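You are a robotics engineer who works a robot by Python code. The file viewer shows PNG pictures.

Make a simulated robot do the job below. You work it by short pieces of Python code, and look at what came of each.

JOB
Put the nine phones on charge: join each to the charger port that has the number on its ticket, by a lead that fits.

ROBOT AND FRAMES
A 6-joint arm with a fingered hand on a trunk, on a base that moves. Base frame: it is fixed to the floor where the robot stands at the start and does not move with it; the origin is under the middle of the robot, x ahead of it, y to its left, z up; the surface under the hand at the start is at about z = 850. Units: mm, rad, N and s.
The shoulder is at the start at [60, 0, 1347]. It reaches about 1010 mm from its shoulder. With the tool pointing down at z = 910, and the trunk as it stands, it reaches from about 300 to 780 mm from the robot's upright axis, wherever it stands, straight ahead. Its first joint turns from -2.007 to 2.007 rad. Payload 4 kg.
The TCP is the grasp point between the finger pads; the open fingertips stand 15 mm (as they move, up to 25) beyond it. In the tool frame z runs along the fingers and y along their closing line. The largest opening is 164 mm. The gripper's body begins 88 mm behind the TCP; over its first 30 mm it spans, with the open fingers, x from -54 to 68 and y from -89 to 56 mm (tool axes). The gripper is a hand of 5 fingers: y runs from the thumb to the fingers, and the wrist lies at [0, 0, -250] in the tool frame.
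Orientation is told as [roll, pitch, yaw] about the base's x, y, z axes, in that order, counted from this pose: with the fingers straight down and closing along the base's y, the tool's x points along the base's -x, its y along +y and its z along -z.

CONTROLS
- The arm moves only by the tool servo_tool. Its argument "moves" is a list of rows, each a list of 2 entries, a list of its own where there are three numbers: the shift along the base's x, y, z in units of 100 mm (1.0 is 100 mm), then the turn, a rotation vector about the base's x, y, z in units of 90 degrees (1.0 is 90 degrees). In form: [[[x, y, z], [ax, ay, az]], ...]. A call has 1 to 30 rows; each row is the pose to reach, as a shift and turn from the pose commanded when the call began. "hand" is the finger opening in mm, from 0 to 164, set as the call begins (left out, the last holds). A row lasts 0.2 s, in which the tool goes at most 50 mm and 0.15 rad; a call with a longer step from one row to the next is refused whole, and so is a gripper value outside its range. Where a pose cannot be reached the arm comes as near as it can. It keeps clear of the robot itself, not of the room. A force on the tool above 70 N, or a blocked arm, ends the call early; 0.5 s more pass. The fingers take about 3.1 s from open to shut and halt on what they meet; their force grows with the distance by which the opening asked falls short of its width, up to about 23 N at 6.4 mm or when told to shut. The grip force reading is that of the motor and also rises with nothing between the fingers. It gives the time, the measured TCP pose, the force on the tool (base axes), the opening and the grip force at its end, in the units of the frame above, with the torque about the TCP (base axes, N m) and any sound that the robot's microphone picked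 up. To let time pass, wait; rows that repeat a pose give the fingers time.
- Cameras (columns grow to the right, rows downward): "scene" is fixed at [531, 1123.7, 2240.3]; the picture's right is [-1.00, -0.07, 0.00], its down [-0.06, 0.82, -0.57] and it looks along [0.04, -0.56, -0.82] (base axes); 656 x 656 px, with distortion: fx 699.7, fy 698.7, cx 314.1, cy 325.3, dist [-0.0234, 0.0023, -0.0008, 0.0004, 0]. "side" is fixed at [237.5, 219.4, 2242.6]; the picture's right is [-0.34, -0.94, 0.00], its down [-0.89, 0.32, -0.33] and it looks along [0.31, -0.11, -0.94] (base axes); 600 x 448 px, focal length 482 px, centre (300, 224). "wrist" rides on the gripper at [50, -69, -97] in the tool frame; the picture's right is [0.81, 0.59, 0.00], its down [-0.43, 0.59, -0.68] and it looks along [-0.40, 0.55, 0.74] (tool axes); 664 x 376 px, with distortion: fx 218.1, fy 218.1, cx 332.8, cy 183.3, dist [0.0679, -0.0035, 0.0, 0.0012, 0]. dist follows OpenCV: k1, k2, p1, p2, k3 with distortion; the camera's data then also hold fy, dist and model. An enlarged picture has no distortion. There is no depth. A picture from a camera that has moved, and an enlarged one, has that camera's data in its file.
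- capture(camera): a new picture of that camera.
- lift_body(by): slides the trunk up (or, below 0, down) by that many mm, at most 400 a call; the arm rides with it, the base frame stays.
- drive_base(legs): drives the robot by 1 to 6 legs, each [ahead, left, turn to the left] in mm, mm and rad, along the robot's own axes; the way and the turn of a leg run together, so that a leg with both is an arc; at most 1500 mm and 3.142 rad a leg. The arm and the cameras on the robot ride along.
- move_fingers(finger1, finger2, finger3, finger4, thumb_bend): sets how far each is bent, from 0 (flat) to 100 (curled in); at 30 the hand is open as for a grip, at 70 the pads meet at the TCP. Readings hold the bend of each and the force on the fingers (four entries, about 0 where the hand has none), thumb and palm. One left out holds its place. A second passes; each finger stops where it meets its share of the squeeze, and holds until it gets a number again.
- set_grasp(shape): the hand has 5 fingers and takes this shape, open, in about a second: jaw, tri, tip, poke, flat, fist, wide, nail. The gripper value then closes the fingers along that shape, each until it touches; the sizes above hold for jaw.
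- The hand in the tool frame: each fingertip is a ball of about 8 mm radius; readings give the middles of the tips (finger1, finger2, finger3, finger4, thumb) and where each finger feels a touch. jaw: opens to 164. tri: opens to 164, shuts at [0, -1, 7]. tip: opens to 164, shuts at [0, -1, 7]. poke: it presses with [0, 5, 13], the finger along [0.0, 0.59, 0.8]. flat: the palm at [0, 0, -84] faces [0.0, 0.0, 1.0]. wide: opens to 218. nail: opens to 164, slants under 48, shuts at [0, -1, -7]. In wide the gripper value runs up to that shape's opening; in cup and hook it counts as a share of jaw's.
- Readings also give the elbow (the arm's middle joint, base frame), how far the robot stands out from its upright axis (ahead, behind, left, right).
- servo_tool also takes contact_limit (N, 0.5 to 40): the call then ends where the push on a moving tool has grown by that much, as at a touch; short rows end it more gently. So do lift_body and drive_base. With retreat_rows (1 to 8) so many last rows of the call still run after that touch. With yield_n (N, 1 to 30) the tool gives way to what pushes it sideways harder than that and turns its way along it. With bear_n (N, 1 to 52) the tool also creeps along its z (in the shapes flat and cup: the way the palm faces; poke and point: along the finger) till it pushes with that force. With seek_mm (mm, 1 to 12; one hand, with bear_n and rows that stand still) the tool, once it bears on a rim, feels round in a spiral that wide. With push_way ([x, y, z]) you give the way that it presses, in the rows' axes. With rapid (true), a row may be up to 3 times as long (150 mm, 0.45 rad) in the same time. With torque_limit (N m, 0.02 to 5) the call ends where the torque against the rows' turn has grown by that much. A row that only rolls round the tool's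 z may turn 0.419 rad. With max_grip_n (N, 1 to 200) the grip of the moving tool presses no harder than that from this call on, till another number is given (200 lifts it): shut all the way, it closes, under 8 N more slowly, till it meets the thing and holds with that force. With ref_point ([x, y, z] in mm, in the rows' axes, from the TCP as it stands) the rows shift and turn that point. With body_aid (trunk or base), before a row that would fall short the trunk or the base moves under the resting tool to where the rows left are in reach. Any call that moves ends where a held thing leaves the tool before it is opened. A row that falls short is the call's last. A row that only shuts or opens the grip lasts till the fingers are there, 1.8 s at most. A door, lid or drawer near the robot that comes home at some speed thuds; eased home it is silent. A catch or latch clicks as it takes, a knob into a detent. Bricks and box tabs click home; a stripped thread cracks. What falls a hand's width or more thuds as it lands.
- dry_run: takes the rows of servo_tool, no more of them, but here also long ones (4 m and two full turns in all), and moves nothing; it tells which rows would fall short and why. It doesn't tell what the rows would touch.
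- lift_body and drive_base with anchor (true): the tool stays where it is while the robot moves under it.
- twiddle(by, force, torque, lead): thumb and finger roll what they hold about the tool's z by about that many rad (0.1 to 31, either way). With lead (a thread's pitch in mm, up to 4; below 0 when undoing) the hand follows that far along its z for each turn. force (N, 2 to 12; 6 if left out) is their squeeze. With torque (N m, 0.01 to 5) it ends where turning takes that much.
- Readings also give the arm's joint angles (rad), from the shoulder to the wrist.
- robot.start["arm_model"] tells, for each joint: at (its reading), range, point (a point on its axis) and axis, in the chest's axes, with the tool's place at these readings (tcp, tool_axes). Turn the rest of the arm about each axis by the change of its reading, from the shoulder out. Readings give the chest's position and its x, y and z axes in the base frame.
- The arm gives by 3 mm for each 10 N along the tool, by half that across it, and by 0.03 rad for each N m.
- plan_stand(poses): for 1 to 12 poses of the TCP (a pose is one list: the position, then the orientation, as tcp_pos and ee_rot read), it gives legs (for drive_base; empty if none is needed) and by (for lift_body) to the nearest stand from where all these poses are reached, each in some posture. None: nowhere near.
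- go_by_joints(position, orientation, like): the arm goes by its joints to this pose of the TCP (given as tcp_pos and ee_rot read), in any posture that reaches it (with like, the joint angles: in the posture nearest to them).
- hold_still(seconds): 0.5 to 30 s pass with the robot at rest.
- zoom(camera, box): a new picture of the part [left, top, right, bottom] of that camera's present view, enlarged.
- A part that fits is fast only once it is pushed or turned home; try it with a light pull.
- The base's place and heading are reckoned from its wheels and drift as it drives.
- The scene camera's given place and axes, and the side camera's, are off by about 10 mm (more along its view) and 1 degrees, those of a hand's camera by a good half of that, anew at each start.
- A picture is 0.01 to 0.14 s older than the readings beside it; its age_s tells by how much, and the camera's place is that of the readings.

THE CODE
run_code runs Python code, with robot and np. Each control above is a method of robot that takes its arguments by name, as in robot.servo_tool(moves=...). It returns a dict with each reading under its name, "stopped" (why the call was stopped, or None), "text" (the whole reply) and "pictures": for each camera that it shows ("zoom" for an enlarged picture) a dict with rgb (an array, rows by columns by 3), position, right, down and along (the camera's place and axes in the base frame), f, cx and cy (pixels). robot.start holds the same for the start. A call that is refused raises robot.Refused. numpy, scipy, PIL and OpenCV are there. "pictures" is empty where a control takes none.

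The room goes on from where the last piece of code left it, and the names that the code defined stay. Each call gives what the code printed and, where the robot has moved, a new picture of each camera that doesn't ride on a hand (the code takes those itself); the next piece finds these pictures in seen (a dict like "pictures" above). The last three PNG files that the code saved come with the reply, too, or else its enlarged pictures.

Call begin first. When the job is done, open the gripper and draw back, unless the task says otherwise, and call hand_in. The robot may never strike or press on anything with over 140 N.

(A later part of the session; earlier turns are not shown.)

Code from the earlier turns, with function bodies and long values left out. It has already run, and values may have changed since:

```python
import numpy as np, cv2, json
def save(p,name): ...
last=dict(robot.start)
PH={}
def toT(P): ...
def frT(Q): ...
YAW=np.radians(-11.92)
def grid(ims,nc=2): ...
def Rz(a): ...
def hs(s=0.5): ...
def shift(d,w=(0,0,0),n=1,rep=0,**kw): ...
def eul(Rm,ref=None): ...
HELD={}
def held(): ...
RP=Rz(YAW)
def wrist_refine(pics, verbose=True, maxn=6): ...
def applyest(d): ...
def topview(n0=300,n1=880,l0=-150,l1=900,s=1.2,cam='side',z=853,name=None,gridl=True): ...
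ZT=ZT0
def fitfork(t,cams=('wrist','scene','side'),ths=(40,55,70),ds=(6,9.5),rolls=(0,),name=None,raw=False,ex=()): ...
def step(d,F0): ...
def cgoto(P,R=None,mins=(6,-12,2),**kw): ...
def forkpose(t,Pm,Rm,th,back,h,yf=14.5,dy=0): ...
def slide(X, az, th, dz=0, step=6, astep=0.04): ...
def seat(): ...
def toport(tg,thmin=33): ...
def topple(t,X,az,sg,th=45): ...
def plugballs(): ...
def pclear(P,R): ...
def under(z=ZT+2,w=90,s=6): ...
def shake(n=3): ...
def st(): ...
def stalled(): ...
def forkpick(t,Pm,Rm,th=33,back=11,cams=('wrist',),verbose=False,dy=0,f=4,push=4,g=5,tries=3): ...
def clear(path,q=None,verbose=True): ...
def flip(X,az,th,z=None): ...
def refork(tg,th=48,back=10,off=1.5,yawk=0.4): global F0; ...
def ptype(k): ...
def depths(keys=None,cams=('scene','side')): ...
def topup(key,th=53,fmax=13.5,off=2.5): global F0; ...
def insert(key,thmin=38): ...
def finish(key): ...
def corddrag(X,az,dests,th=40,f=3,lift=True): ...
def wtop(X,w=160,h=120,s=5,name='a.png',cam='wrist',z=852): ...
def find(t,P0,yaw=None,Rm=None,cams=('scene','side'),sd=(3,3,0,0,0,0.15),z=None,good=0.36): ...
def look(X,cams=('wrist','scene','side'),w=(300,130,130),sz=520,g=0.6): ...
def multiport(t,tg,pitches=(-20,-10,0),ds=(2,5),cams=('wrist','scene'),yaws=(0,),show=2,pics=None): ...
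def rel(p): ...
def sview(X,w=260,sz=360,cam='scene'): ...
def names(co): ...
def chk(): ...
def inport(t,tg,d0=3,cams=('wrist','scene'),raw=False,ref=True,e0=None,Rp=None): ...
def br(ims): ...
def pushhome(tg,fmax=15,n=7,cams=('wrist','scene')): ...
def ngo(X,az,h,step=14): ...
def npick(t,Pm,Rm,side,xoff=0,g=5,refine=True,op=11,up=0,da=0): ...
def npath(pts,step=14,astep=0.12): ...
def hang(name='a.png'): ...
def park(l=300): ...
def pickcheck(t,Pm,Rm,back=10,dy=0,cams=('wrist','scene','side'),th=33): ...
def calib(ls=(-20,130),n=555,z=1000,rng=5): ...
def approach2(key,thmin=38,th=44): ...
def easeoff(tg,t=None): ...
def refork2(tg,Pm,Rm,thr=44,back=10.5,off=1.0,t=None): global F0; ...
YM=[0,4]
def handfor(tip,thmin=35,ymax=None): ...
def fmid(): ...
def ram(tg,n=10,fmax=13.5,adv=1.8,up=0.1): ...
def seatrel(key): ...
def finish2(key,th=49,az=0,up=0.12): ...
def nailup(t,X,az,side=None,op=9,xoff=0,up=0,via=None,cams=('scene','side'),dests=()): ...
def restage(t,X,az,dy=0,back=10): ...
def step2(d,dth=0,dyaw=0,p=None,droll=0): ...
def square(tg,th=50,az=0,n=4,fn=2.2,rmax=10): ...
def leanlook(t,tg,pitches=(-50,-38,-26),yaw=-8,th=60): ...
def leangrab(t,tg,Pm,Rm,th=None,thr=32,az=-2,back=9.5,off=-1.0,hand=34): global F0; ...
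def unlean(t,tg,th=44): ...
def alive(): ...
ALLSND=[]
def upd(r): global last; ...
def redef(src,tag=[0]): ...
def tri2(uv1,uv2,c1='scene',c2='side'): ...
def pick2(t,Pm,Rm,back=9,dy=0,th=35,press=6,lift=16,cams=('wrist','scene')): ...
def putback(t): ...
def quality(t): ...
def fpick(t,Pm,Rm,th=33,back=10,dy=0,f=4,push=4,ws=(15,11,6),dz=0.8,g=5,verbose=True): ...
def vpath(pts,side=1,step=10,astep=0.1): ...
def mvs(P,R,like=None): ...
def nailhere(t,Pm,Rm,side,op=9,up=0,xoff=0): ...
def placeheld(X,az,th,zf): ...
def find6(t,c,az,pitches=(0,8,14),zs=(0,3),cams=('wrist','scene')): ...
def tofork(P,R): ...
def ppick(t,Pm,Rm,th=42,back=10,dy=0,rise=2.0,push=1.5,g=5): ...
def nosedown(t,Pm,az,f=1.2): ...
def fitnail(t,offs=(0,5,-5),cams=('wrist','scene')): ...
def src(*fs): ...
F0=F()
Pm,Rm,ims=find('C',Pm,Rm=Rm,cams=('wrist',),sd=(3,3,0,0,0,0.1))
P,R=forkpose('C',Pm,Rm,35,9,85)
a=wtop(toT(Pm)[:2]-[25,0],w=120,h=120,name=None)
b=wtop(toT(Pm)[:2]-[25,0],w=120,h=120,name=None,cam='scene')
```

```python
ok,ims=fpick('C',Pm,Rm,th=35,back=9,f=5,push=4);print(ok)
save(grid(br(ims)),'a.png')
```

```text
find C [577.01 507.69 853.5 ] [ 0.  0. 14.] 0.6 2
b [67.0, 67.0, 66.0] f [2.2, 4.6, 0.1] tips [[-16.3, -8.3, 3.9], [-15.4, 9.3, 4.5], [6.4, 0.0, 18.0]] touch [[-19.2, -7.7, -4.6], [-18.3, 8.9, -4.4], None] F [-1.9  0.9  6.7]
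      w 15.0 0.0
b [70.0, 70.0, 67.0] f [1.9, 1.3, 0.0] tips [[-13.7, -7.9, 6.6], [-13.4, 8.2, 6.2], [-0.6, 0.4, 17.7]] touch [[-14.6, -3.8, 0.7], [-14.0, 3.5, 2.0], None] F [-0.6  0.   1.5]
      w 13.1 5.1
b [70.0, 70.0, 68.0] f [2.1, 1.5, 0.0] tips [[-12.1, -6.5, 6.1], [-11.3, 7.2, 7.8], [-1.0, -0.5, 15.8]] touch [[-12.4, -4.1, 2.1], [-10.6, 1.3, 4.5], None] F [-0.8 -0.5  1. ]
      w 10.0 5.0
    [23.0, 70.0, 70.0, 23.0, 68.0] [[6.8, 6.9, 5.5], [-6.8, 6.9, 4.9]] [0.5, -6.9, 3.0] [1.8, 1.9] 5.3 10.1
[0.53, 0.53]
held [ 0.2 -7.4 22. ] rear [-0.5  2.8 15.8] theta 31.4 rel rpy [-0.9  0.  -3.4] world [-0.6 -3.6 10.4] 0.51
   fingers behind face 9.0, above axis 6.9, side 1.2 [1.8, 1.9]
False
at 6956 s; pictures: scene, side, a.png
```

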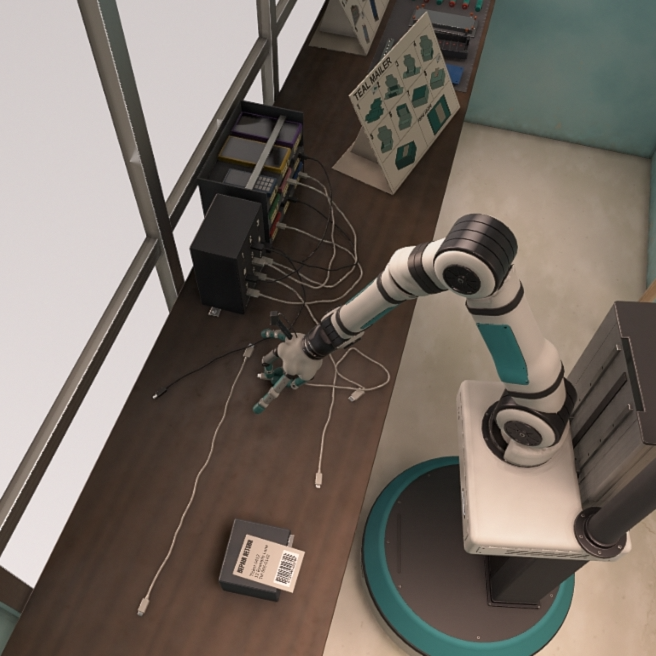

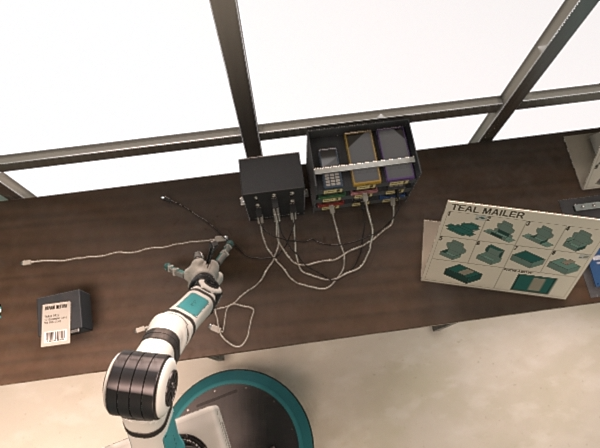

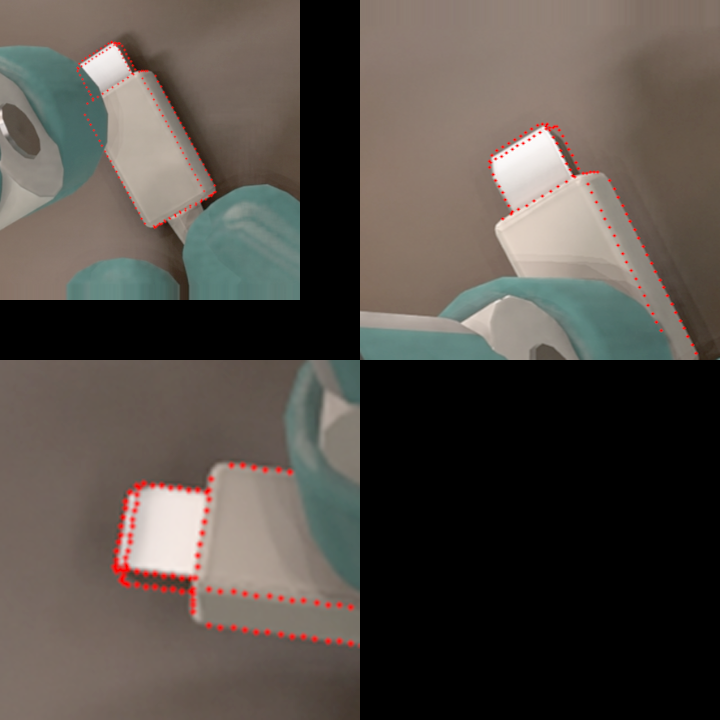

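```python
redef('''
def repress(t,f=6,n=8,lift=16,cams=('wrist','scene')):
    cz=(np.array(last['fingertips'][1])+np.array(last['fingertips'][2]))/2;z=(EST[0]+EST[1]@cz)[2];F1=F()
    shift([0,0,-(z-ZT-11.5)],n=3,rep=1,g=0.1)
    for k in range(n):
        shift([0,0,-0.8],rep=1,g=0.1);Fm=F()-F1
        if Fm[2]>f: break
    print('pressed',Fm.round(1),k);st()
    shift([0,0,lift],n=3,rep=1);hs();st()
    if max(last['finger forces'][1:3])<0.25: return False,[]
    ims=fitfork(t,cams=cams,ths=(32,44),ds=(9.5,));return quality(t),ims
''')
ok,ims=repress('C',f=6,n=10);print(ok)
save(grid(br(ims or look(held()[0],sz=360))),'a.png')
```

```text
pressed [-0.1 -1.1 11.6] 6
    [0.0, 69.0, 69.0, 0.0, 68.0] [[6.3, 8.2, 6.2], [-6.8, 7.7, 6.0]] [-0.3, -10.9, 6.6] [6.5, 5.8] 0.0 6.1
    [0.0, 68.0, 68.0, 0.0, 68.0] [[7.1, 9.3, 6.9], [-6.9, 9.5, 6.7]] [-0.3, -10.9, 6.6] [0.1, 0.0] 0.0 6.1
False
at 6966 s; pictures: scene, side, a.png
```

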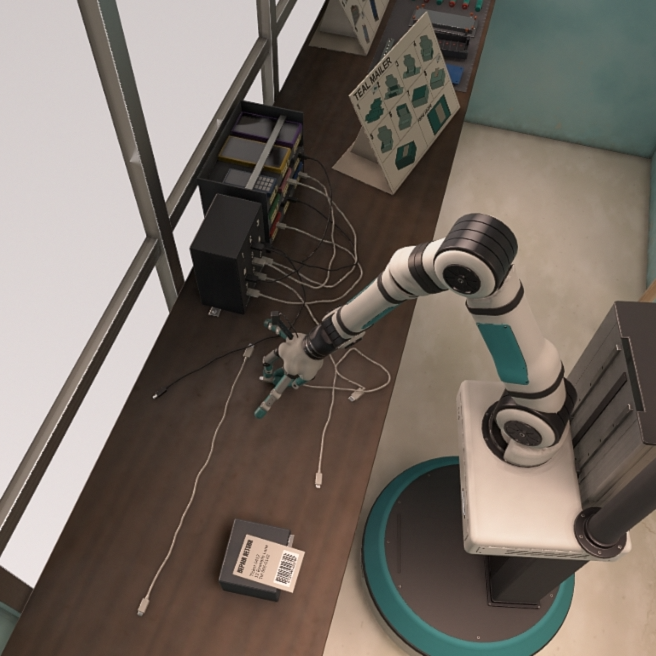

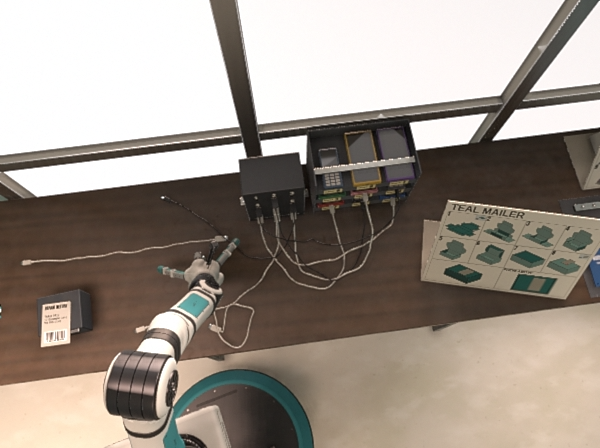

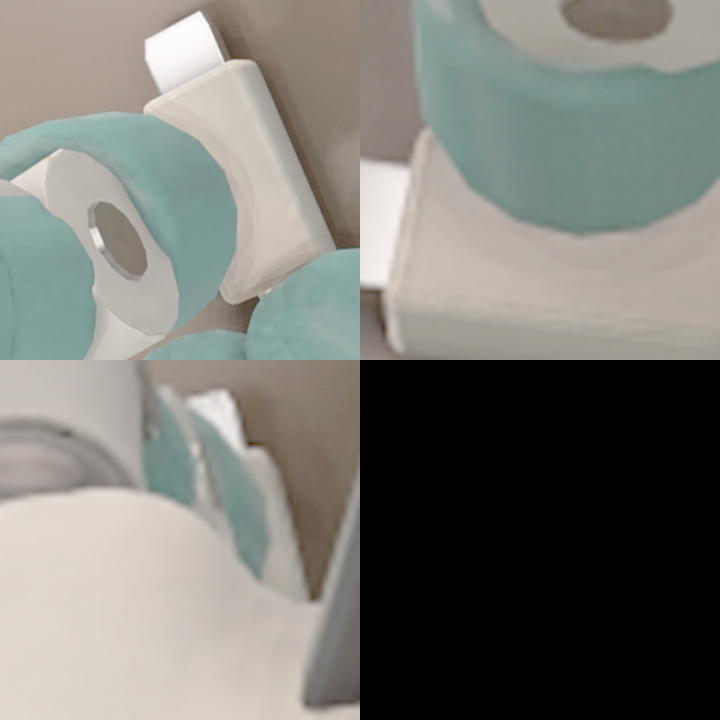

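```python
Pq,Rq=held();HELD.clear();shift([0,0,10],n=2,rep=2,hand=19);hs()
Pm,Rm,ims=find('C',Pq,yaw=YAW+np.radians(11),cams=('wrist',),sd=(4,4,0,0,0,0.15))
ok,ims=fpick('C',Pm,Rm,th=35,back=9,f=4,push=3,verbose=False);print(ok)
a=wtop((645,525),w=120,h=100,name=None,cam='scene');save(grid(br(ims)),'a.png');save(a,'b.png')
```

```text
find C [583.53 508.36 853.5 ] [0.  0.  8.1] 0.55 2
find C [584.13 507.62 853.5 ] [0.  0.  8.3] 0.58 2
    [24.0, 70.0, 70.0, 18.0, 68.0] [[7.2, 6.9, 4.4], [-7.5, 6.5, 5.0]] [-0.2, -8.7, 3.8] [1.6, 1.7] 5.3 10.5
[0.51, 0.49]
held [-1.1 -5.9 22.7] rear [-1.2  4.5 16.9] theta 29.2 rel rpy [ 2.7 -0.  -0.5] world [ 2.5 -5.6  7.6] 0.49
   fingers behind face 7.8, above axis 9.6, side 0.7 [1.6, 1.7]
False
at 6991 s; pictures: scene, side, a.png, b.png
```

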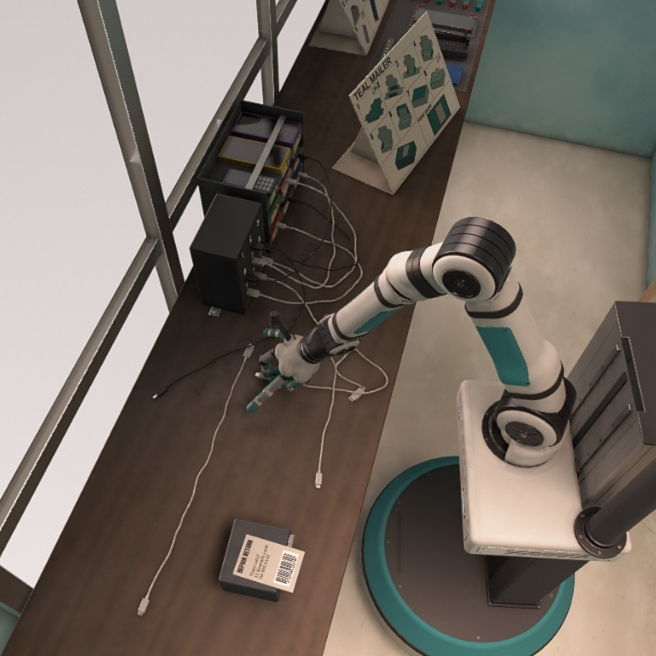

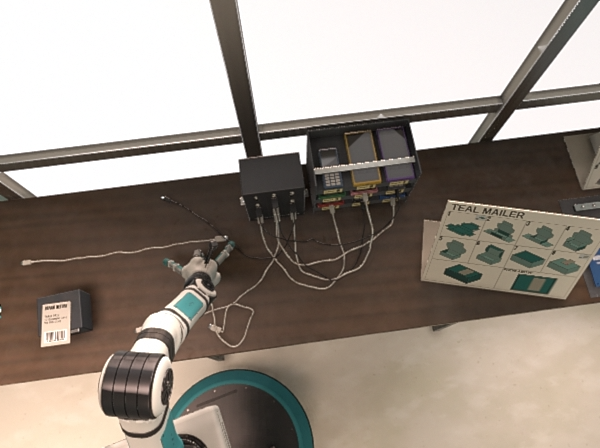

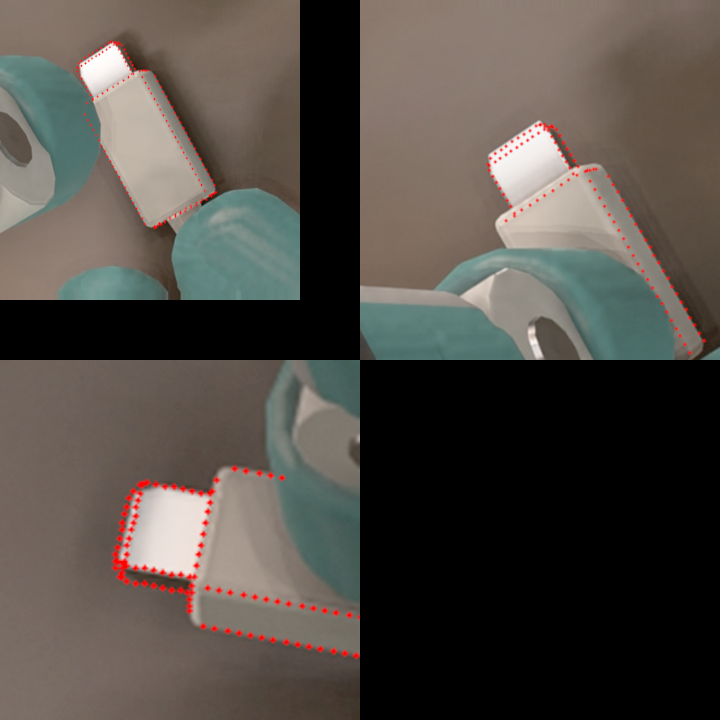

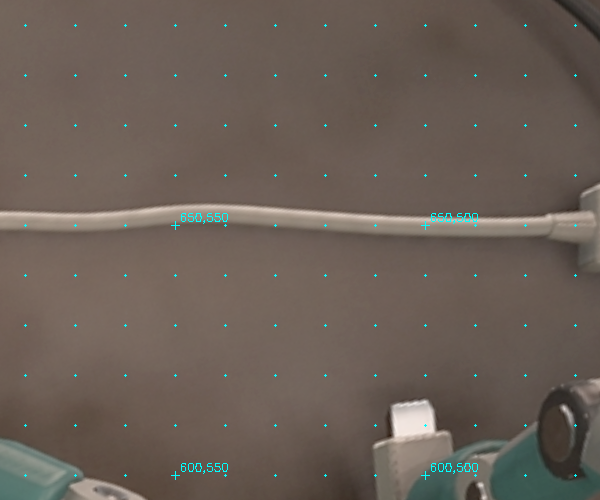

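```python
placeheld((658.3,523),11,33,21);st();print(np.round(last['joint angles'],2))
ims=fitfork('C',cams=('wrist','scene'),ths=(32,),ds=(9.5,));seat();print(toT(held()[0]))
a=wtop((652,523),w=100,h=80,s=6,name=None);b=wtop((652,523),w=100,h=80,s=6,name=None,cam='scene');save(np.hstack([a,b]),'a.png')
```

```text
[24.0, 70.0, 70.0, 18.0, 68.0] [[7.2, 6.9, 4.4], [-7.5, 6.5, 5.0]] [-0.2, -8.7, 3.8] [1.7, 1.6] 5.4 10.5
[ 0.38  0.54  0.    2.06 -1.54 -0.19 -1.9 ]
[0.5]
held [-0.8 -6.2 22.2] rear [-1.   4.2 16.3] theta 29.5 rel rpy [ 3.5 -0.  -1. ] world [ 3.6 -3.6 10. ] 0.5
   fingers behind face 7.9, above axis 8.9, side 0.5 [1.7, 1.6]
[658.27 522.79 863.3 ]
at 6996 s; pictures: scene, side, a.png
```

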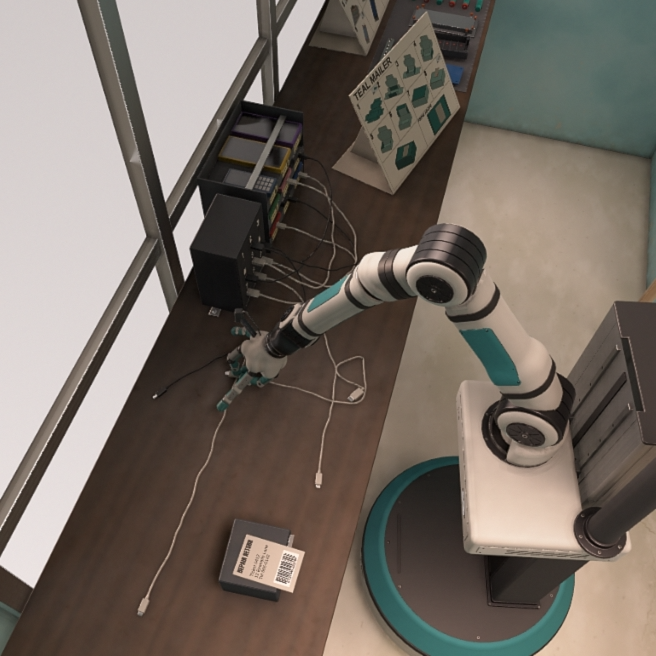

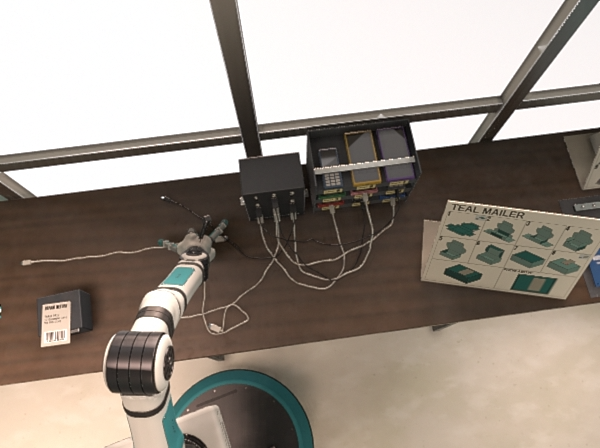

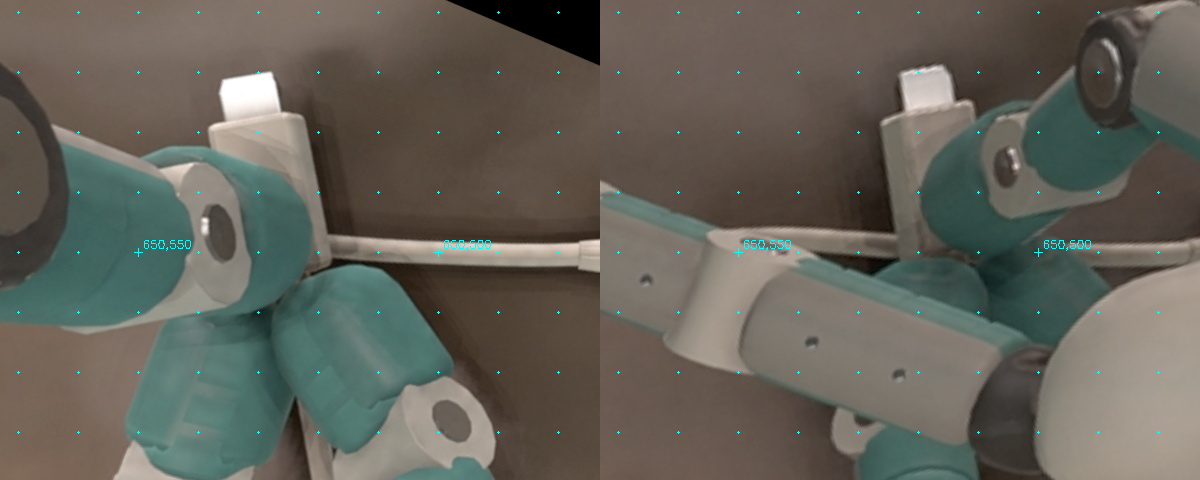

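```python
Pq,Rq=held();shift([0,0,-5.8],n=3,rep=1,g=0.1);shift([0,0,1.0],rep=2,hand=19);shift([0,0,18],n=3,rep=1);hs();HELD.clear()
c=Pq.copy();c[2]=ZT+5
P6,R6,ims=find6('C',c,10,pitches=(-8,0,10),zs=(0,2));save(grid(br(ims)),'a.png');wtop((652,523),w=100,h=80,s=6,name='b.png')
```

```text
find6 [659.  522.6 856. ] [1.8 2.5 5.3] 0.56 [0.57, 0.56, 0.56, 0.56, 0.56, 0.55] neck end z 6.9
at 6999 s; pictures: scene, side, a.png, b.png
```

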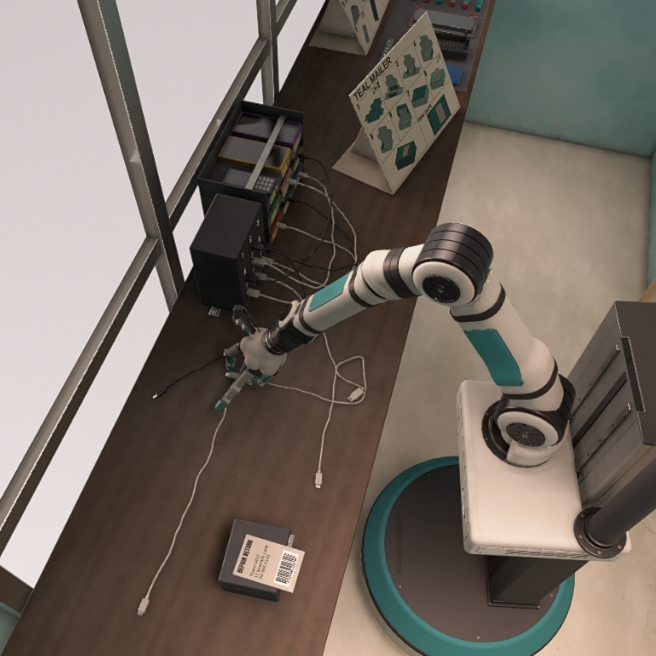

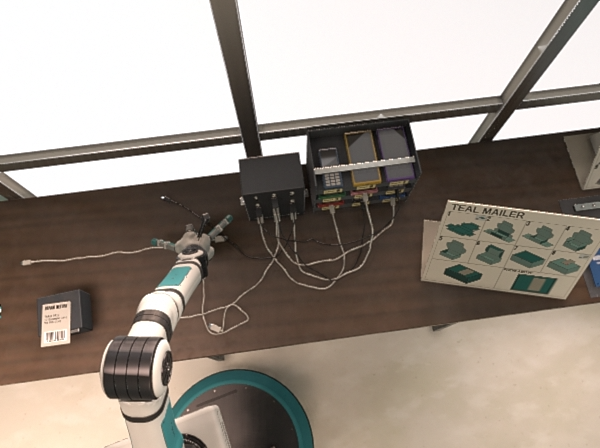

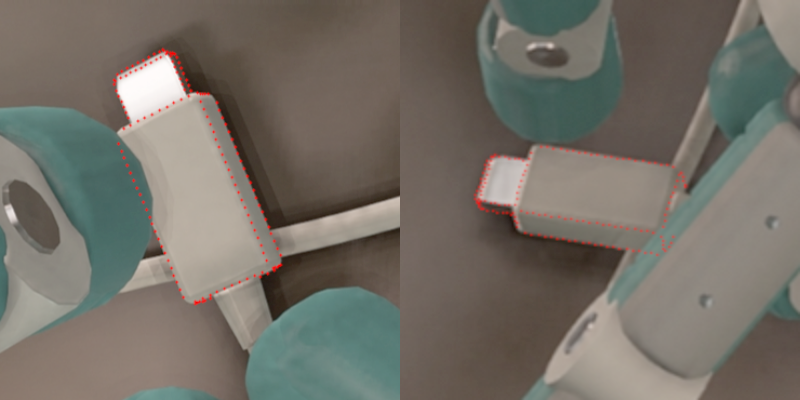

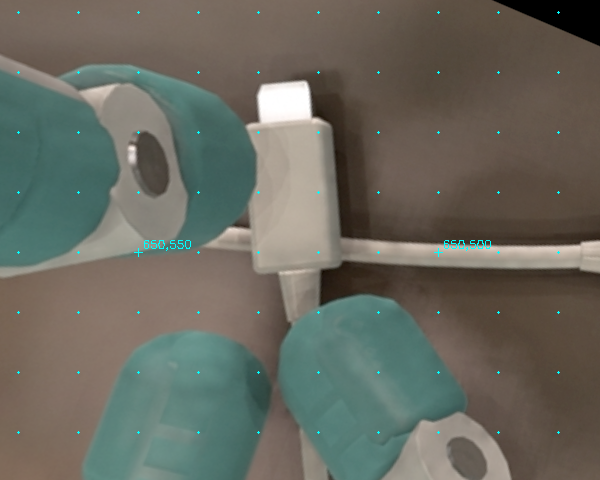

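```python
ok,ims=fpickz('C',P6,RP@Rz(np.radians(5.3)),ZT+6.3,th=36,back=9,f=4,push=2,dy=2);print(ok,np.round(last['joint angles'],2))
save(grid(br(ims)),'a.png')
```

```text
find C [659.41 523.95 856.3 ] [0.  0.  4.2] 0.56 2
b [68.0, 68.0, 66.0] f [0.8, 0.9, 0.0] tips [[-18.3, -9.4, 3.9], [-17.5, 8.6, 3.9], [1.0, 1.2, 18.5]] touch [[-16.4, -3.7, 4.3], [-16.3, 2.3, 3.8], None] F [-0.1 -0.3  0.5]
      w 18.4 5.5
b [68.0, 69.0, 67.0] f [1.0, 0.9, 0.0] tips [[-16.6, -9.1, 3.7], [-16.8, 8.7, 4.7], [-0.4, 1.2, 17.6]] touch [[-15.6, -2.6, 3.9], [-16.9, 1.7, 3.1], None] F [0.1 0.1 0. ]
      w 15.8 5.1
b [69.0, 69.0, 68.0] f [1.5, 1.4, 0.1] tips [[-14.8, -8.1, 4.5], [-15.6, 8.7, 5.4], [-2.8, 0.7, 16.5]] touch [[-15.0, -2.5, 4.2], [-14.9, 2.4, 3.3], None] F [-0.3 -0.6  0.1]
      w 11.5 5.2
    [24.0, 69.0, 69.0, 24.0, 68.0] [[8.4, 8.2, 5.6], [-8.4, 7.9, 4.7]] [0.1, -8.8, 3.1] [1.4, 1.4] 4.2 11.5
[0.5, 0.22]
held [ 0.9 -4.4 19. ] rear [ 0.2  4.5 11. ] theta 42.3 rel rpy [ 3.2 -0.  -3.3] world [2.8 6.2 2.9] 0.54
   fingers behind face 6.6, above axis 1.9, side 0.1 [1.4, 1.4]
True [ 0.35  0.53  0.    2.08 -1.02 -0.16 -2.32]
at 7027 s; pictures: scene, side, a.png
```

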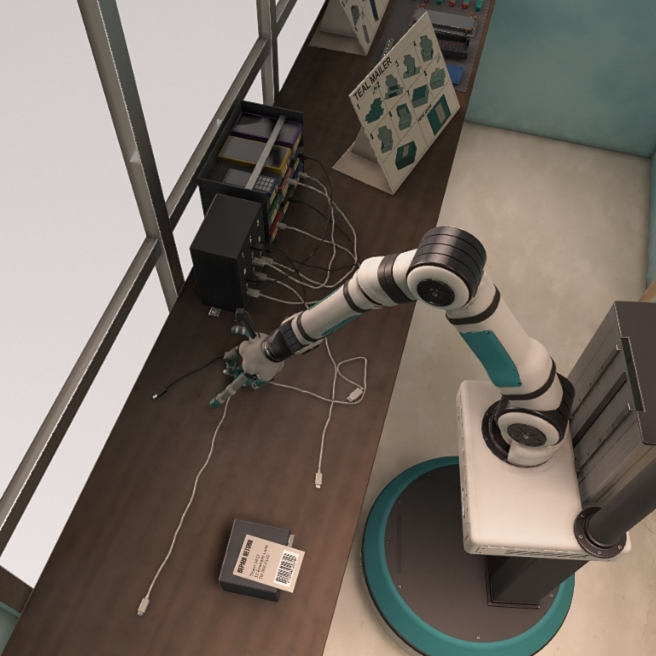

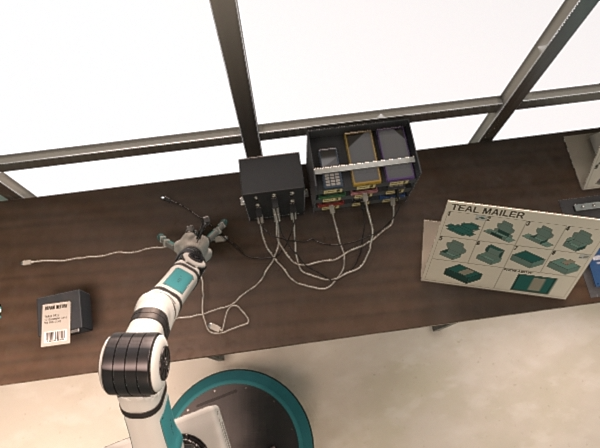

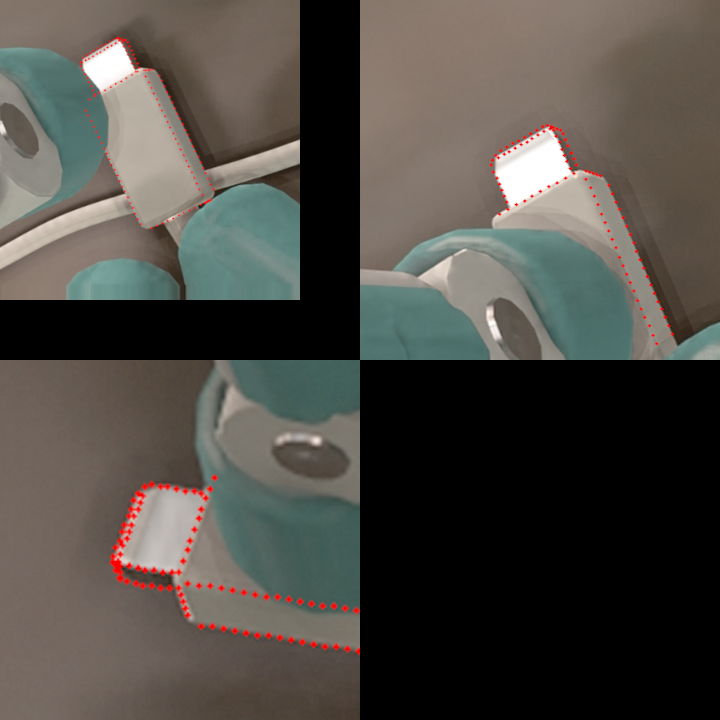

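```python
slide((620,510),14,43,dz=70,step=8);st()
slide((535,400),12,44,dz=105,step=10);st()
slide((475,250),5,44,dz=0,step=10);st()
slide((475,115),0,44,dz=-30,step=10);st()
slide((570,106),0,44,dz=-40,step=8);st()
applyest(wrist_refine(None,True));ims=fitfork('C',cams=('wrist','scene','side'),ths=(40,52),ds=(7,));seat()
save(grid(br(ims),3),'a.png');topview(300,720,-50,550,s=1.6,cam='scene',name='b.png')
```

```text
slide [620.2 509.7 941.3] [0.0, 1.8, 1.8, 0.0, 0.0]
    [24.0, 69.0, 70.0, 24.0, 68.0] [[9.6, 6.8, 5.0], [-8.1, 6.9, 5.9]] [0.1, -6.6, 2.9] [1.8, 1.8] 5.5 9.9
slide [ 534.9  400.  1046.2] [0.0, 1.8, 1.7, 0.0, 0.0]
    [24.0, 69.0, 70.0, 24.0, 68.0] [[9.6, 6.8, 5.0], [-8.1, 6.9, 5.9]] [0.1, -6.6, 2.9] [1.8, 1.7] 4.9 9.9
slide [ 475.4  249.7 1046. ] [0.0, 1.8, 1.8, 0.0, 0.0]
    [24.0, 69.0, 70.0, 24.0, 68.0] [[9.6, 6.8, 5.0], [-8.1, 6.9, 5.9]] [0.1, -6.6, 2.9] [1.8, 1.8] 5.0 9.9
slide [ 475.3  114.9 1016.1] [0.0, 1.9, 1.8, 0.1, 0.0]
    [24.0, 69.0, 70.0, 24.0, 68.0] [[9.6, 6.8, 5.0], [-8.1, 6.9, 5.9]] [0.1, -6.6, 2.9] [1.9, 1.8] 5.0 9.9
slide [569.9 106.3 976.5] [0.0, 1.8, 1.9, 0.0, 0.0]
    [24.0, 69.0, 70.0, 24.0, 68.0] [[9.6, 6.8, 5.0], [-8.1, 6.9, 5.9]] [0.1, -6.6, 2.9] [1.8, 1.9] 5.6 9.9
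ports [('p', 3), ('c', 3), ('c', 1)] corr [-0.47  0.2  -0.07] [2.1 0.2 1. ] res [ 0.  0.  0. -0. -0.  0.]
[0.53, 0.3]
held [ 1.2 -5.8 19.4] rear [ 0.4  3.2 11.5] theta 41.4 rel rpy [ 2.5 -0.  -4. ] world [ 2.9 -2.4 -4. ] 0.5
   fingers behind face 6.7, above axis 2.2, side 0.8 [1.8, 1.9]
at 7048 s; pictures: scene, side, a.png, b.png
```

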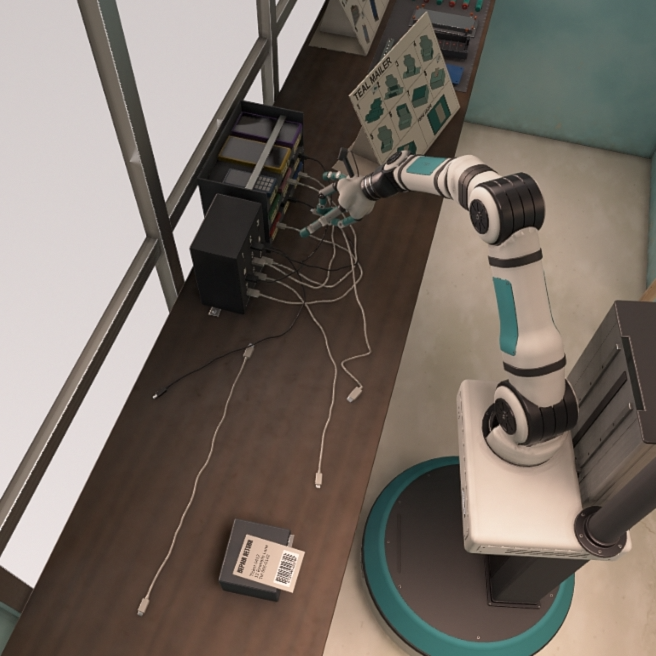

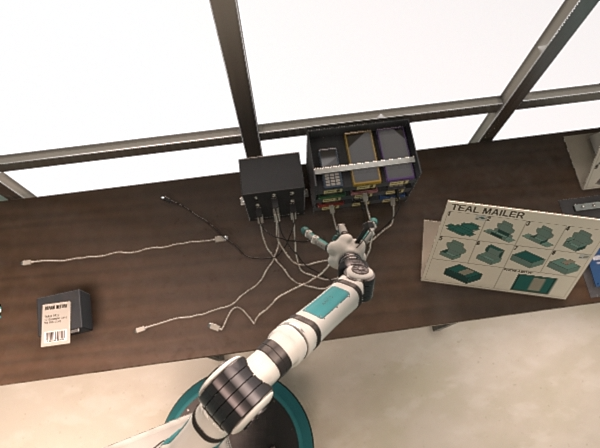

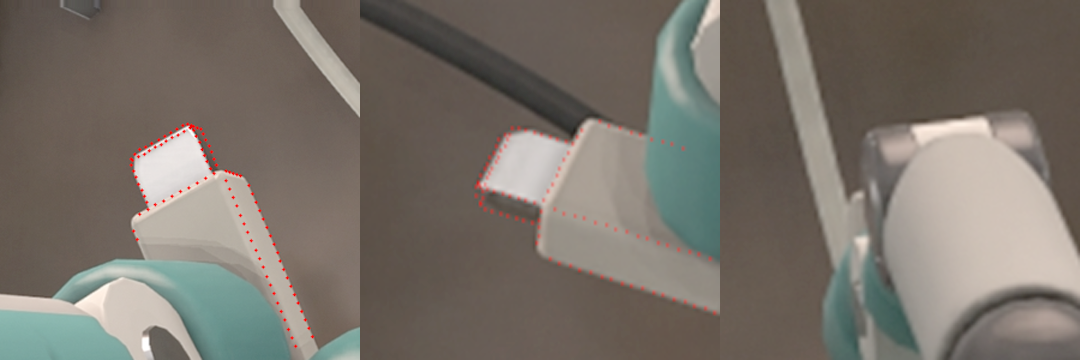

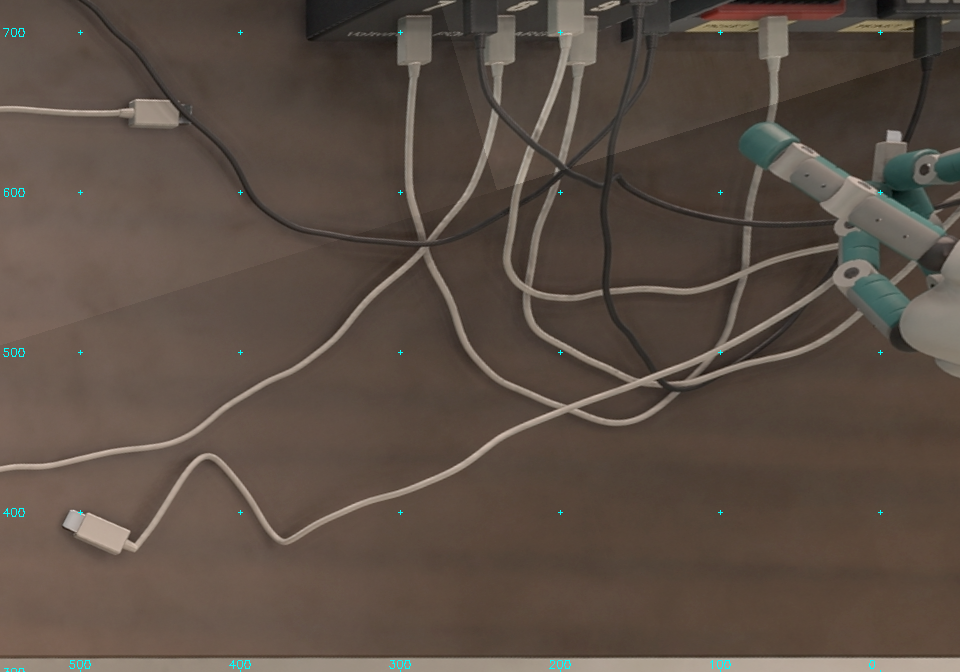

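```python
tg=PH[3];YM[:]=[-3,5]
slide((615,107),2,44,dz=-4,step=8);st()
ok,ims=toport(tg,43);print('entered',ok);st()
save(grid(br(ims)),'a.png')
```

```text
slide [615.2 107.4 972.6] [0.0, 1.9, 1.7, 0.0, 0.1]
    [24.0, 69.0, 70.0, 24.0, 68.0] [[9.6, 6.8, 5.0], [-8.1, 6.9, 5.9]] [0.1, -6.6, 2.9] [1.9, 1.7] 4.6 9.9
tip [-15.75  -0.56   0.12] rpy [ 0.5 -1.9  0. ] sc 0.4 held [ 1.2 -5.7 19.5]
held [ 1.2 -5.7 19.5] rear [ 0.3  3.3 11.6] theta 41.3 rel rpy [ 3.3 -0.  -4.1] world [ 0.5 -1.9  0. ] 0
   fingers behind face 6.7, above axis 2.4, side 0.8 [1.7, 1.8]
tip [-3.71 -0.56 -1.14] rpy [-1.6 -1.4 -0.1] sc 0.41 held [ 1.  -5.5 20. ]
tip [-2.7  -0.28  0.51] rpy [-1.  -3.2  0.2] sc 0.38 held [ 1.1 -5.6 20. ]
[2.7 0.  0. ] F [0.1 0.2 0. ] [0.1, 1.7, 1.8, 0.0, 0.1] [] 
[1.3 0.  0. ] F [-0.6  0.6 -0.3] [0.3, 1.8, 1.9, 0.1, 0.1] [] 
[1.3 0.  0. ] F [-2.7  0.7  0.4] [1.6, 1.9, 2.2, 0.1, 0.1] [] 
  in port: tip [-0.1  0.4 -0.3] rpy [-4.   0.5  0.7] [0.3, 0.3, 0.31, 0.29, np.float64(0.23)] rear [0.4 3.3 9.2]
entered False
    [24.0, 69.0, 70.0, 24.0, 68.0] [[9.6, 6.8, 5.0], [-8.1, 6.9, 5.9]] [0.1, -6.6, 2.9] [1.9, 2.2] 5.0 9.9
at 7060 s; pictures: scene, side, a.png
```

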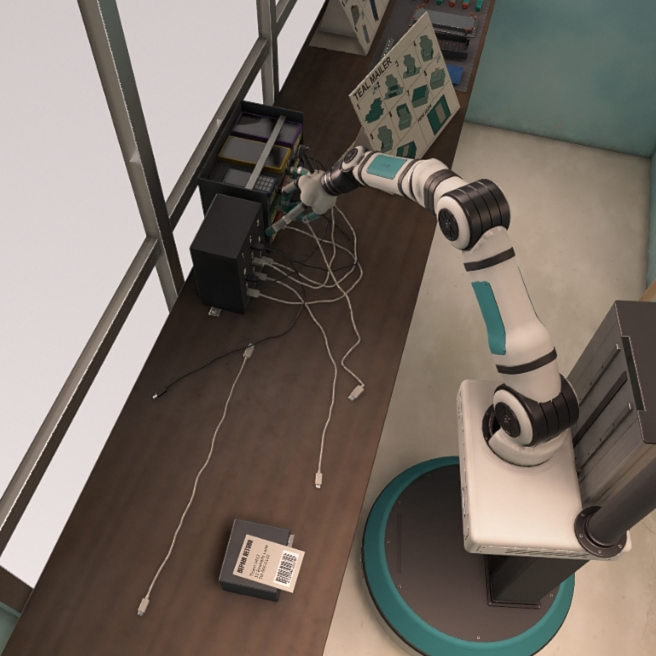

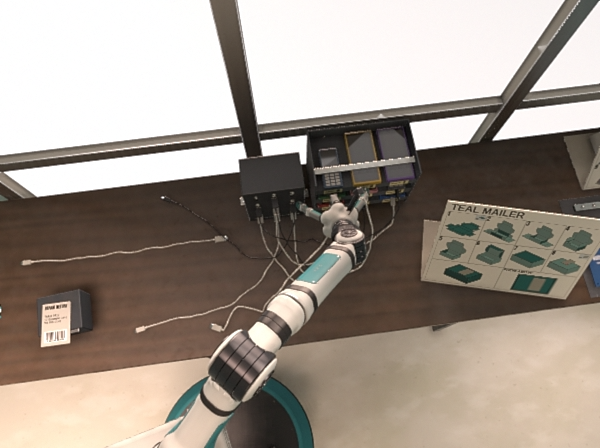

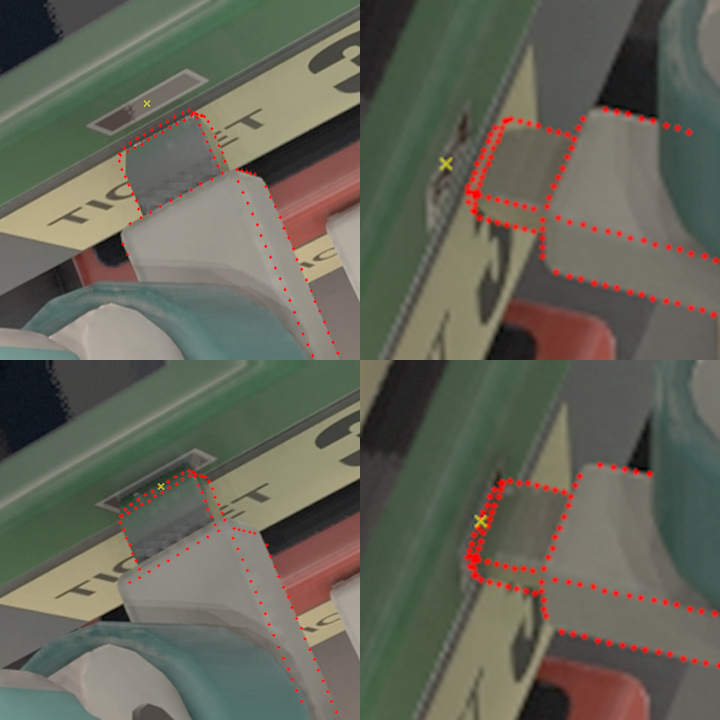

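```python
for j in range(3): Fm,h,r=step2([0.4,0,0],2.0,-1.3,p=fmid())
ims=inport('C',tg,2,e0=eul(held()[1]));st();save(grid(br(ims)),'a.png')
```

```text
[0.4 0.  0. ] F [-2.2  0.7 -0.1] [0.0, 2.0, 2.8, 0.1, 0.0] [] 
[0.4 0.  0. ] F [-1.9  0.5 -0.5] [0.0, 2.4, 2.7, 0.0, 0.0] [] 
[0.4 0.  0. ] F [-2.3  0.7 -0.5] [0.0, 2.2, 3.3, 0.0, 0.0] [] 
  in port: tip [1.7 0.2 0.3] rpy [-1.3 -2.2 -0.1] [0.33, 0.32, 0.32, 0.32, 0.33] rear [-0.4  4.7 12.1]
    [24.0, 69.0, 69.0, 24.0, 68.0] [[8.1, 6.6, 5.1], [-8.1, 6.9, 5.9]] [0.1, -6.6, 2.9] [2.2, 3.3] 4.8 9.9
at 7063 s; pictures: scene, side, a.png
```

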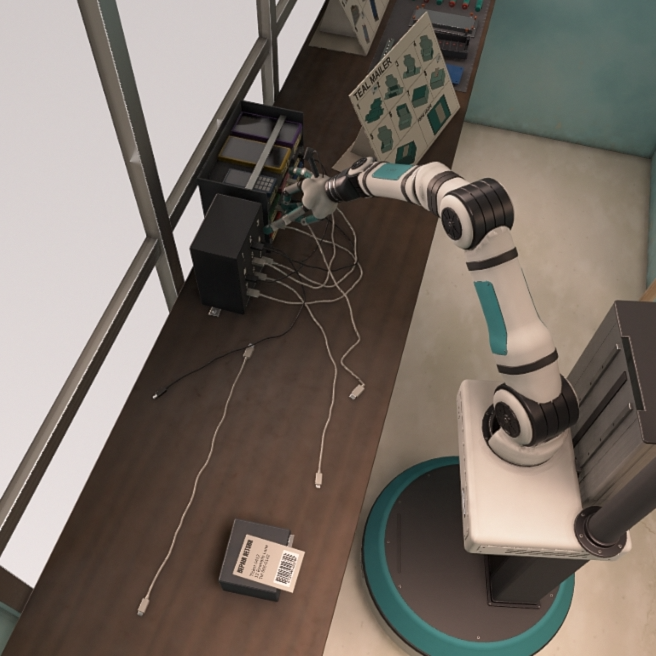

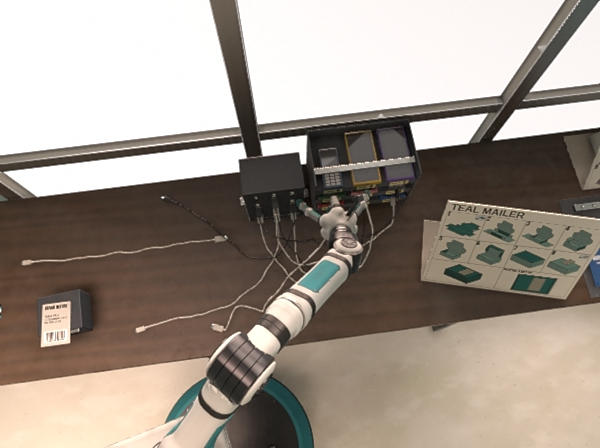

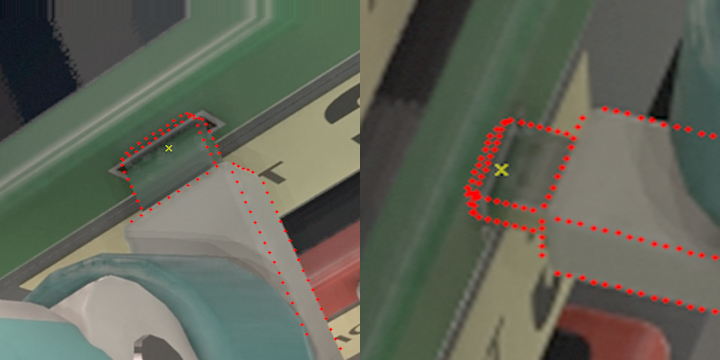

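```python
for j in range(2): Fm,h,r=step2([0.5,0,0.2],1.7,-0.5,p=fmid())
ok=ram(tg,n=9,up=0.22);print(ok)
ims=inport('C',tg,6 if ok else 4,e0=eul(held()[1]));st();save(grid(br(ims)),'a.png')
```

```text
[0.5 0.  0.2] F [-2.9  0.8 -0.6] [0.0, 2.5, 3.9, 0.0, 0.0] [] 
[0.5 0.  0.2] F [-3.1  1.  -0.9] [0.0, 2.7, 4.1, 0.1, 0.1] [] 
  F [-6.4  0.8 -0.2] [0.0, 3.0, 5.0, 0.1, 0.0] [] 
  F [-8.1  1.1  0. ] [0.0, 3.3, 6.4, 0.0, 0.1] [] 
  F [-10.3  -0.4  -0.8] [0.0, 3.8, 7.0, 0.0, 0.1] [] 
  F [-10.7   0.9   0.1] [0.0, 4.3, 8.9, 0.3, 0.0] [] 
  F [-12.8   1.4   0. ] [0.1, 5.1, 9.2, 0.9, 0.0] [] 
  F [-14.9  -1.    0.5] [0.1, 5.4, 8.4, 4.2, 0.0] [] 
False
  in port: tip [ 5.6 -0.4  0.2] rpy [-2.   0.9 -0.7] [0.31, 0.31, 0.31, 0.27, 0.31] rear [-0.2  7.8 10.6]
    [24.0, 68.0, 68.0, 24.0, 68.0] [[8.8, 9.0, 5.4], [-8.1, 9.1, 6.2]] [0.1, -6.6, 2.9] [5.4, 8.4] 5.2 10.4
at 7071 s; pictures: scene, side, a.png
```

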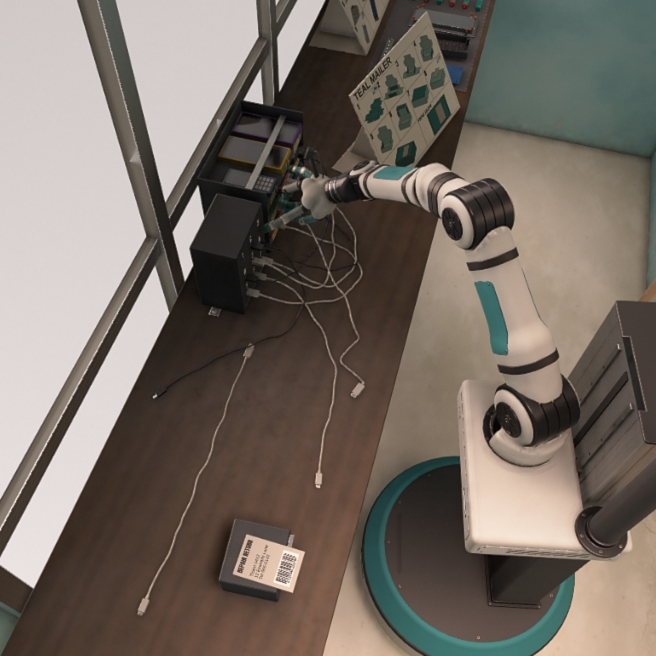

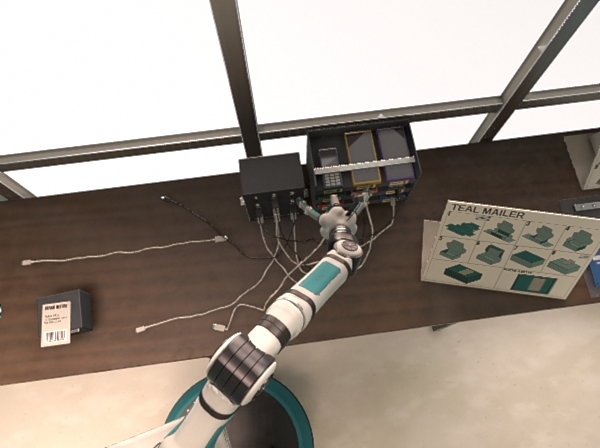

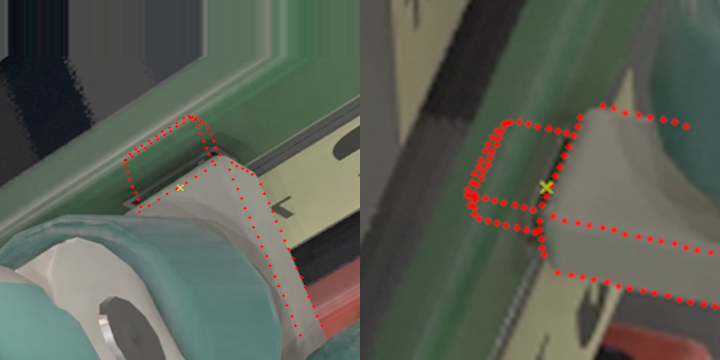

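```python
hh=[]
for j in range(2):
    Fm,h,r=step2([0.0,0,0.0],1.8,1.0,p=fmid());hh+=h
for j in range(4):
    if hh or Fm[0]<-17: break
    Fm,h,r=step([0.9,0,0.1],F0);hh+=h
ims=inport('C',tg,6,e0=eul(held()[1]));st();save(grid(br(ims)),'a.png');print(ALLSND[-3:])
```

```text
[sound] 7071.3 heard: snap
[0. 0. 0.] F [-11.3   0.5  -1.1] [0.0, 5.8, 7.8, 1.7, 0.2] ['heard: snap'] 
[0. 0. 0.] F [-10.7   0.3  -0.9] [0.1, 6.6, 8.1, 0.0, 0.0] [] 
  in port: tip [ 7.4 -0.1  0.4] rpy [-2.9 -0.6 -0.5] [0.34, 0.36, 0.32, 0.33] rear [-0.2  8.  11.6]
    [24.0, 68.0, 68.0, 23.0, 68.0] [[8.8, 9.0, 5.4], [-8.1, 9.1, 6.2]] [0.1, -6.6, 2.9] [6.6, 8.1] 5.0 10.4
[(6615.7, 'heard: snap'), (6755.6, 'heard: snap'), (7071.3, 'heard: snap')]
at 7073 s; pictures: scene, side, a.png
```

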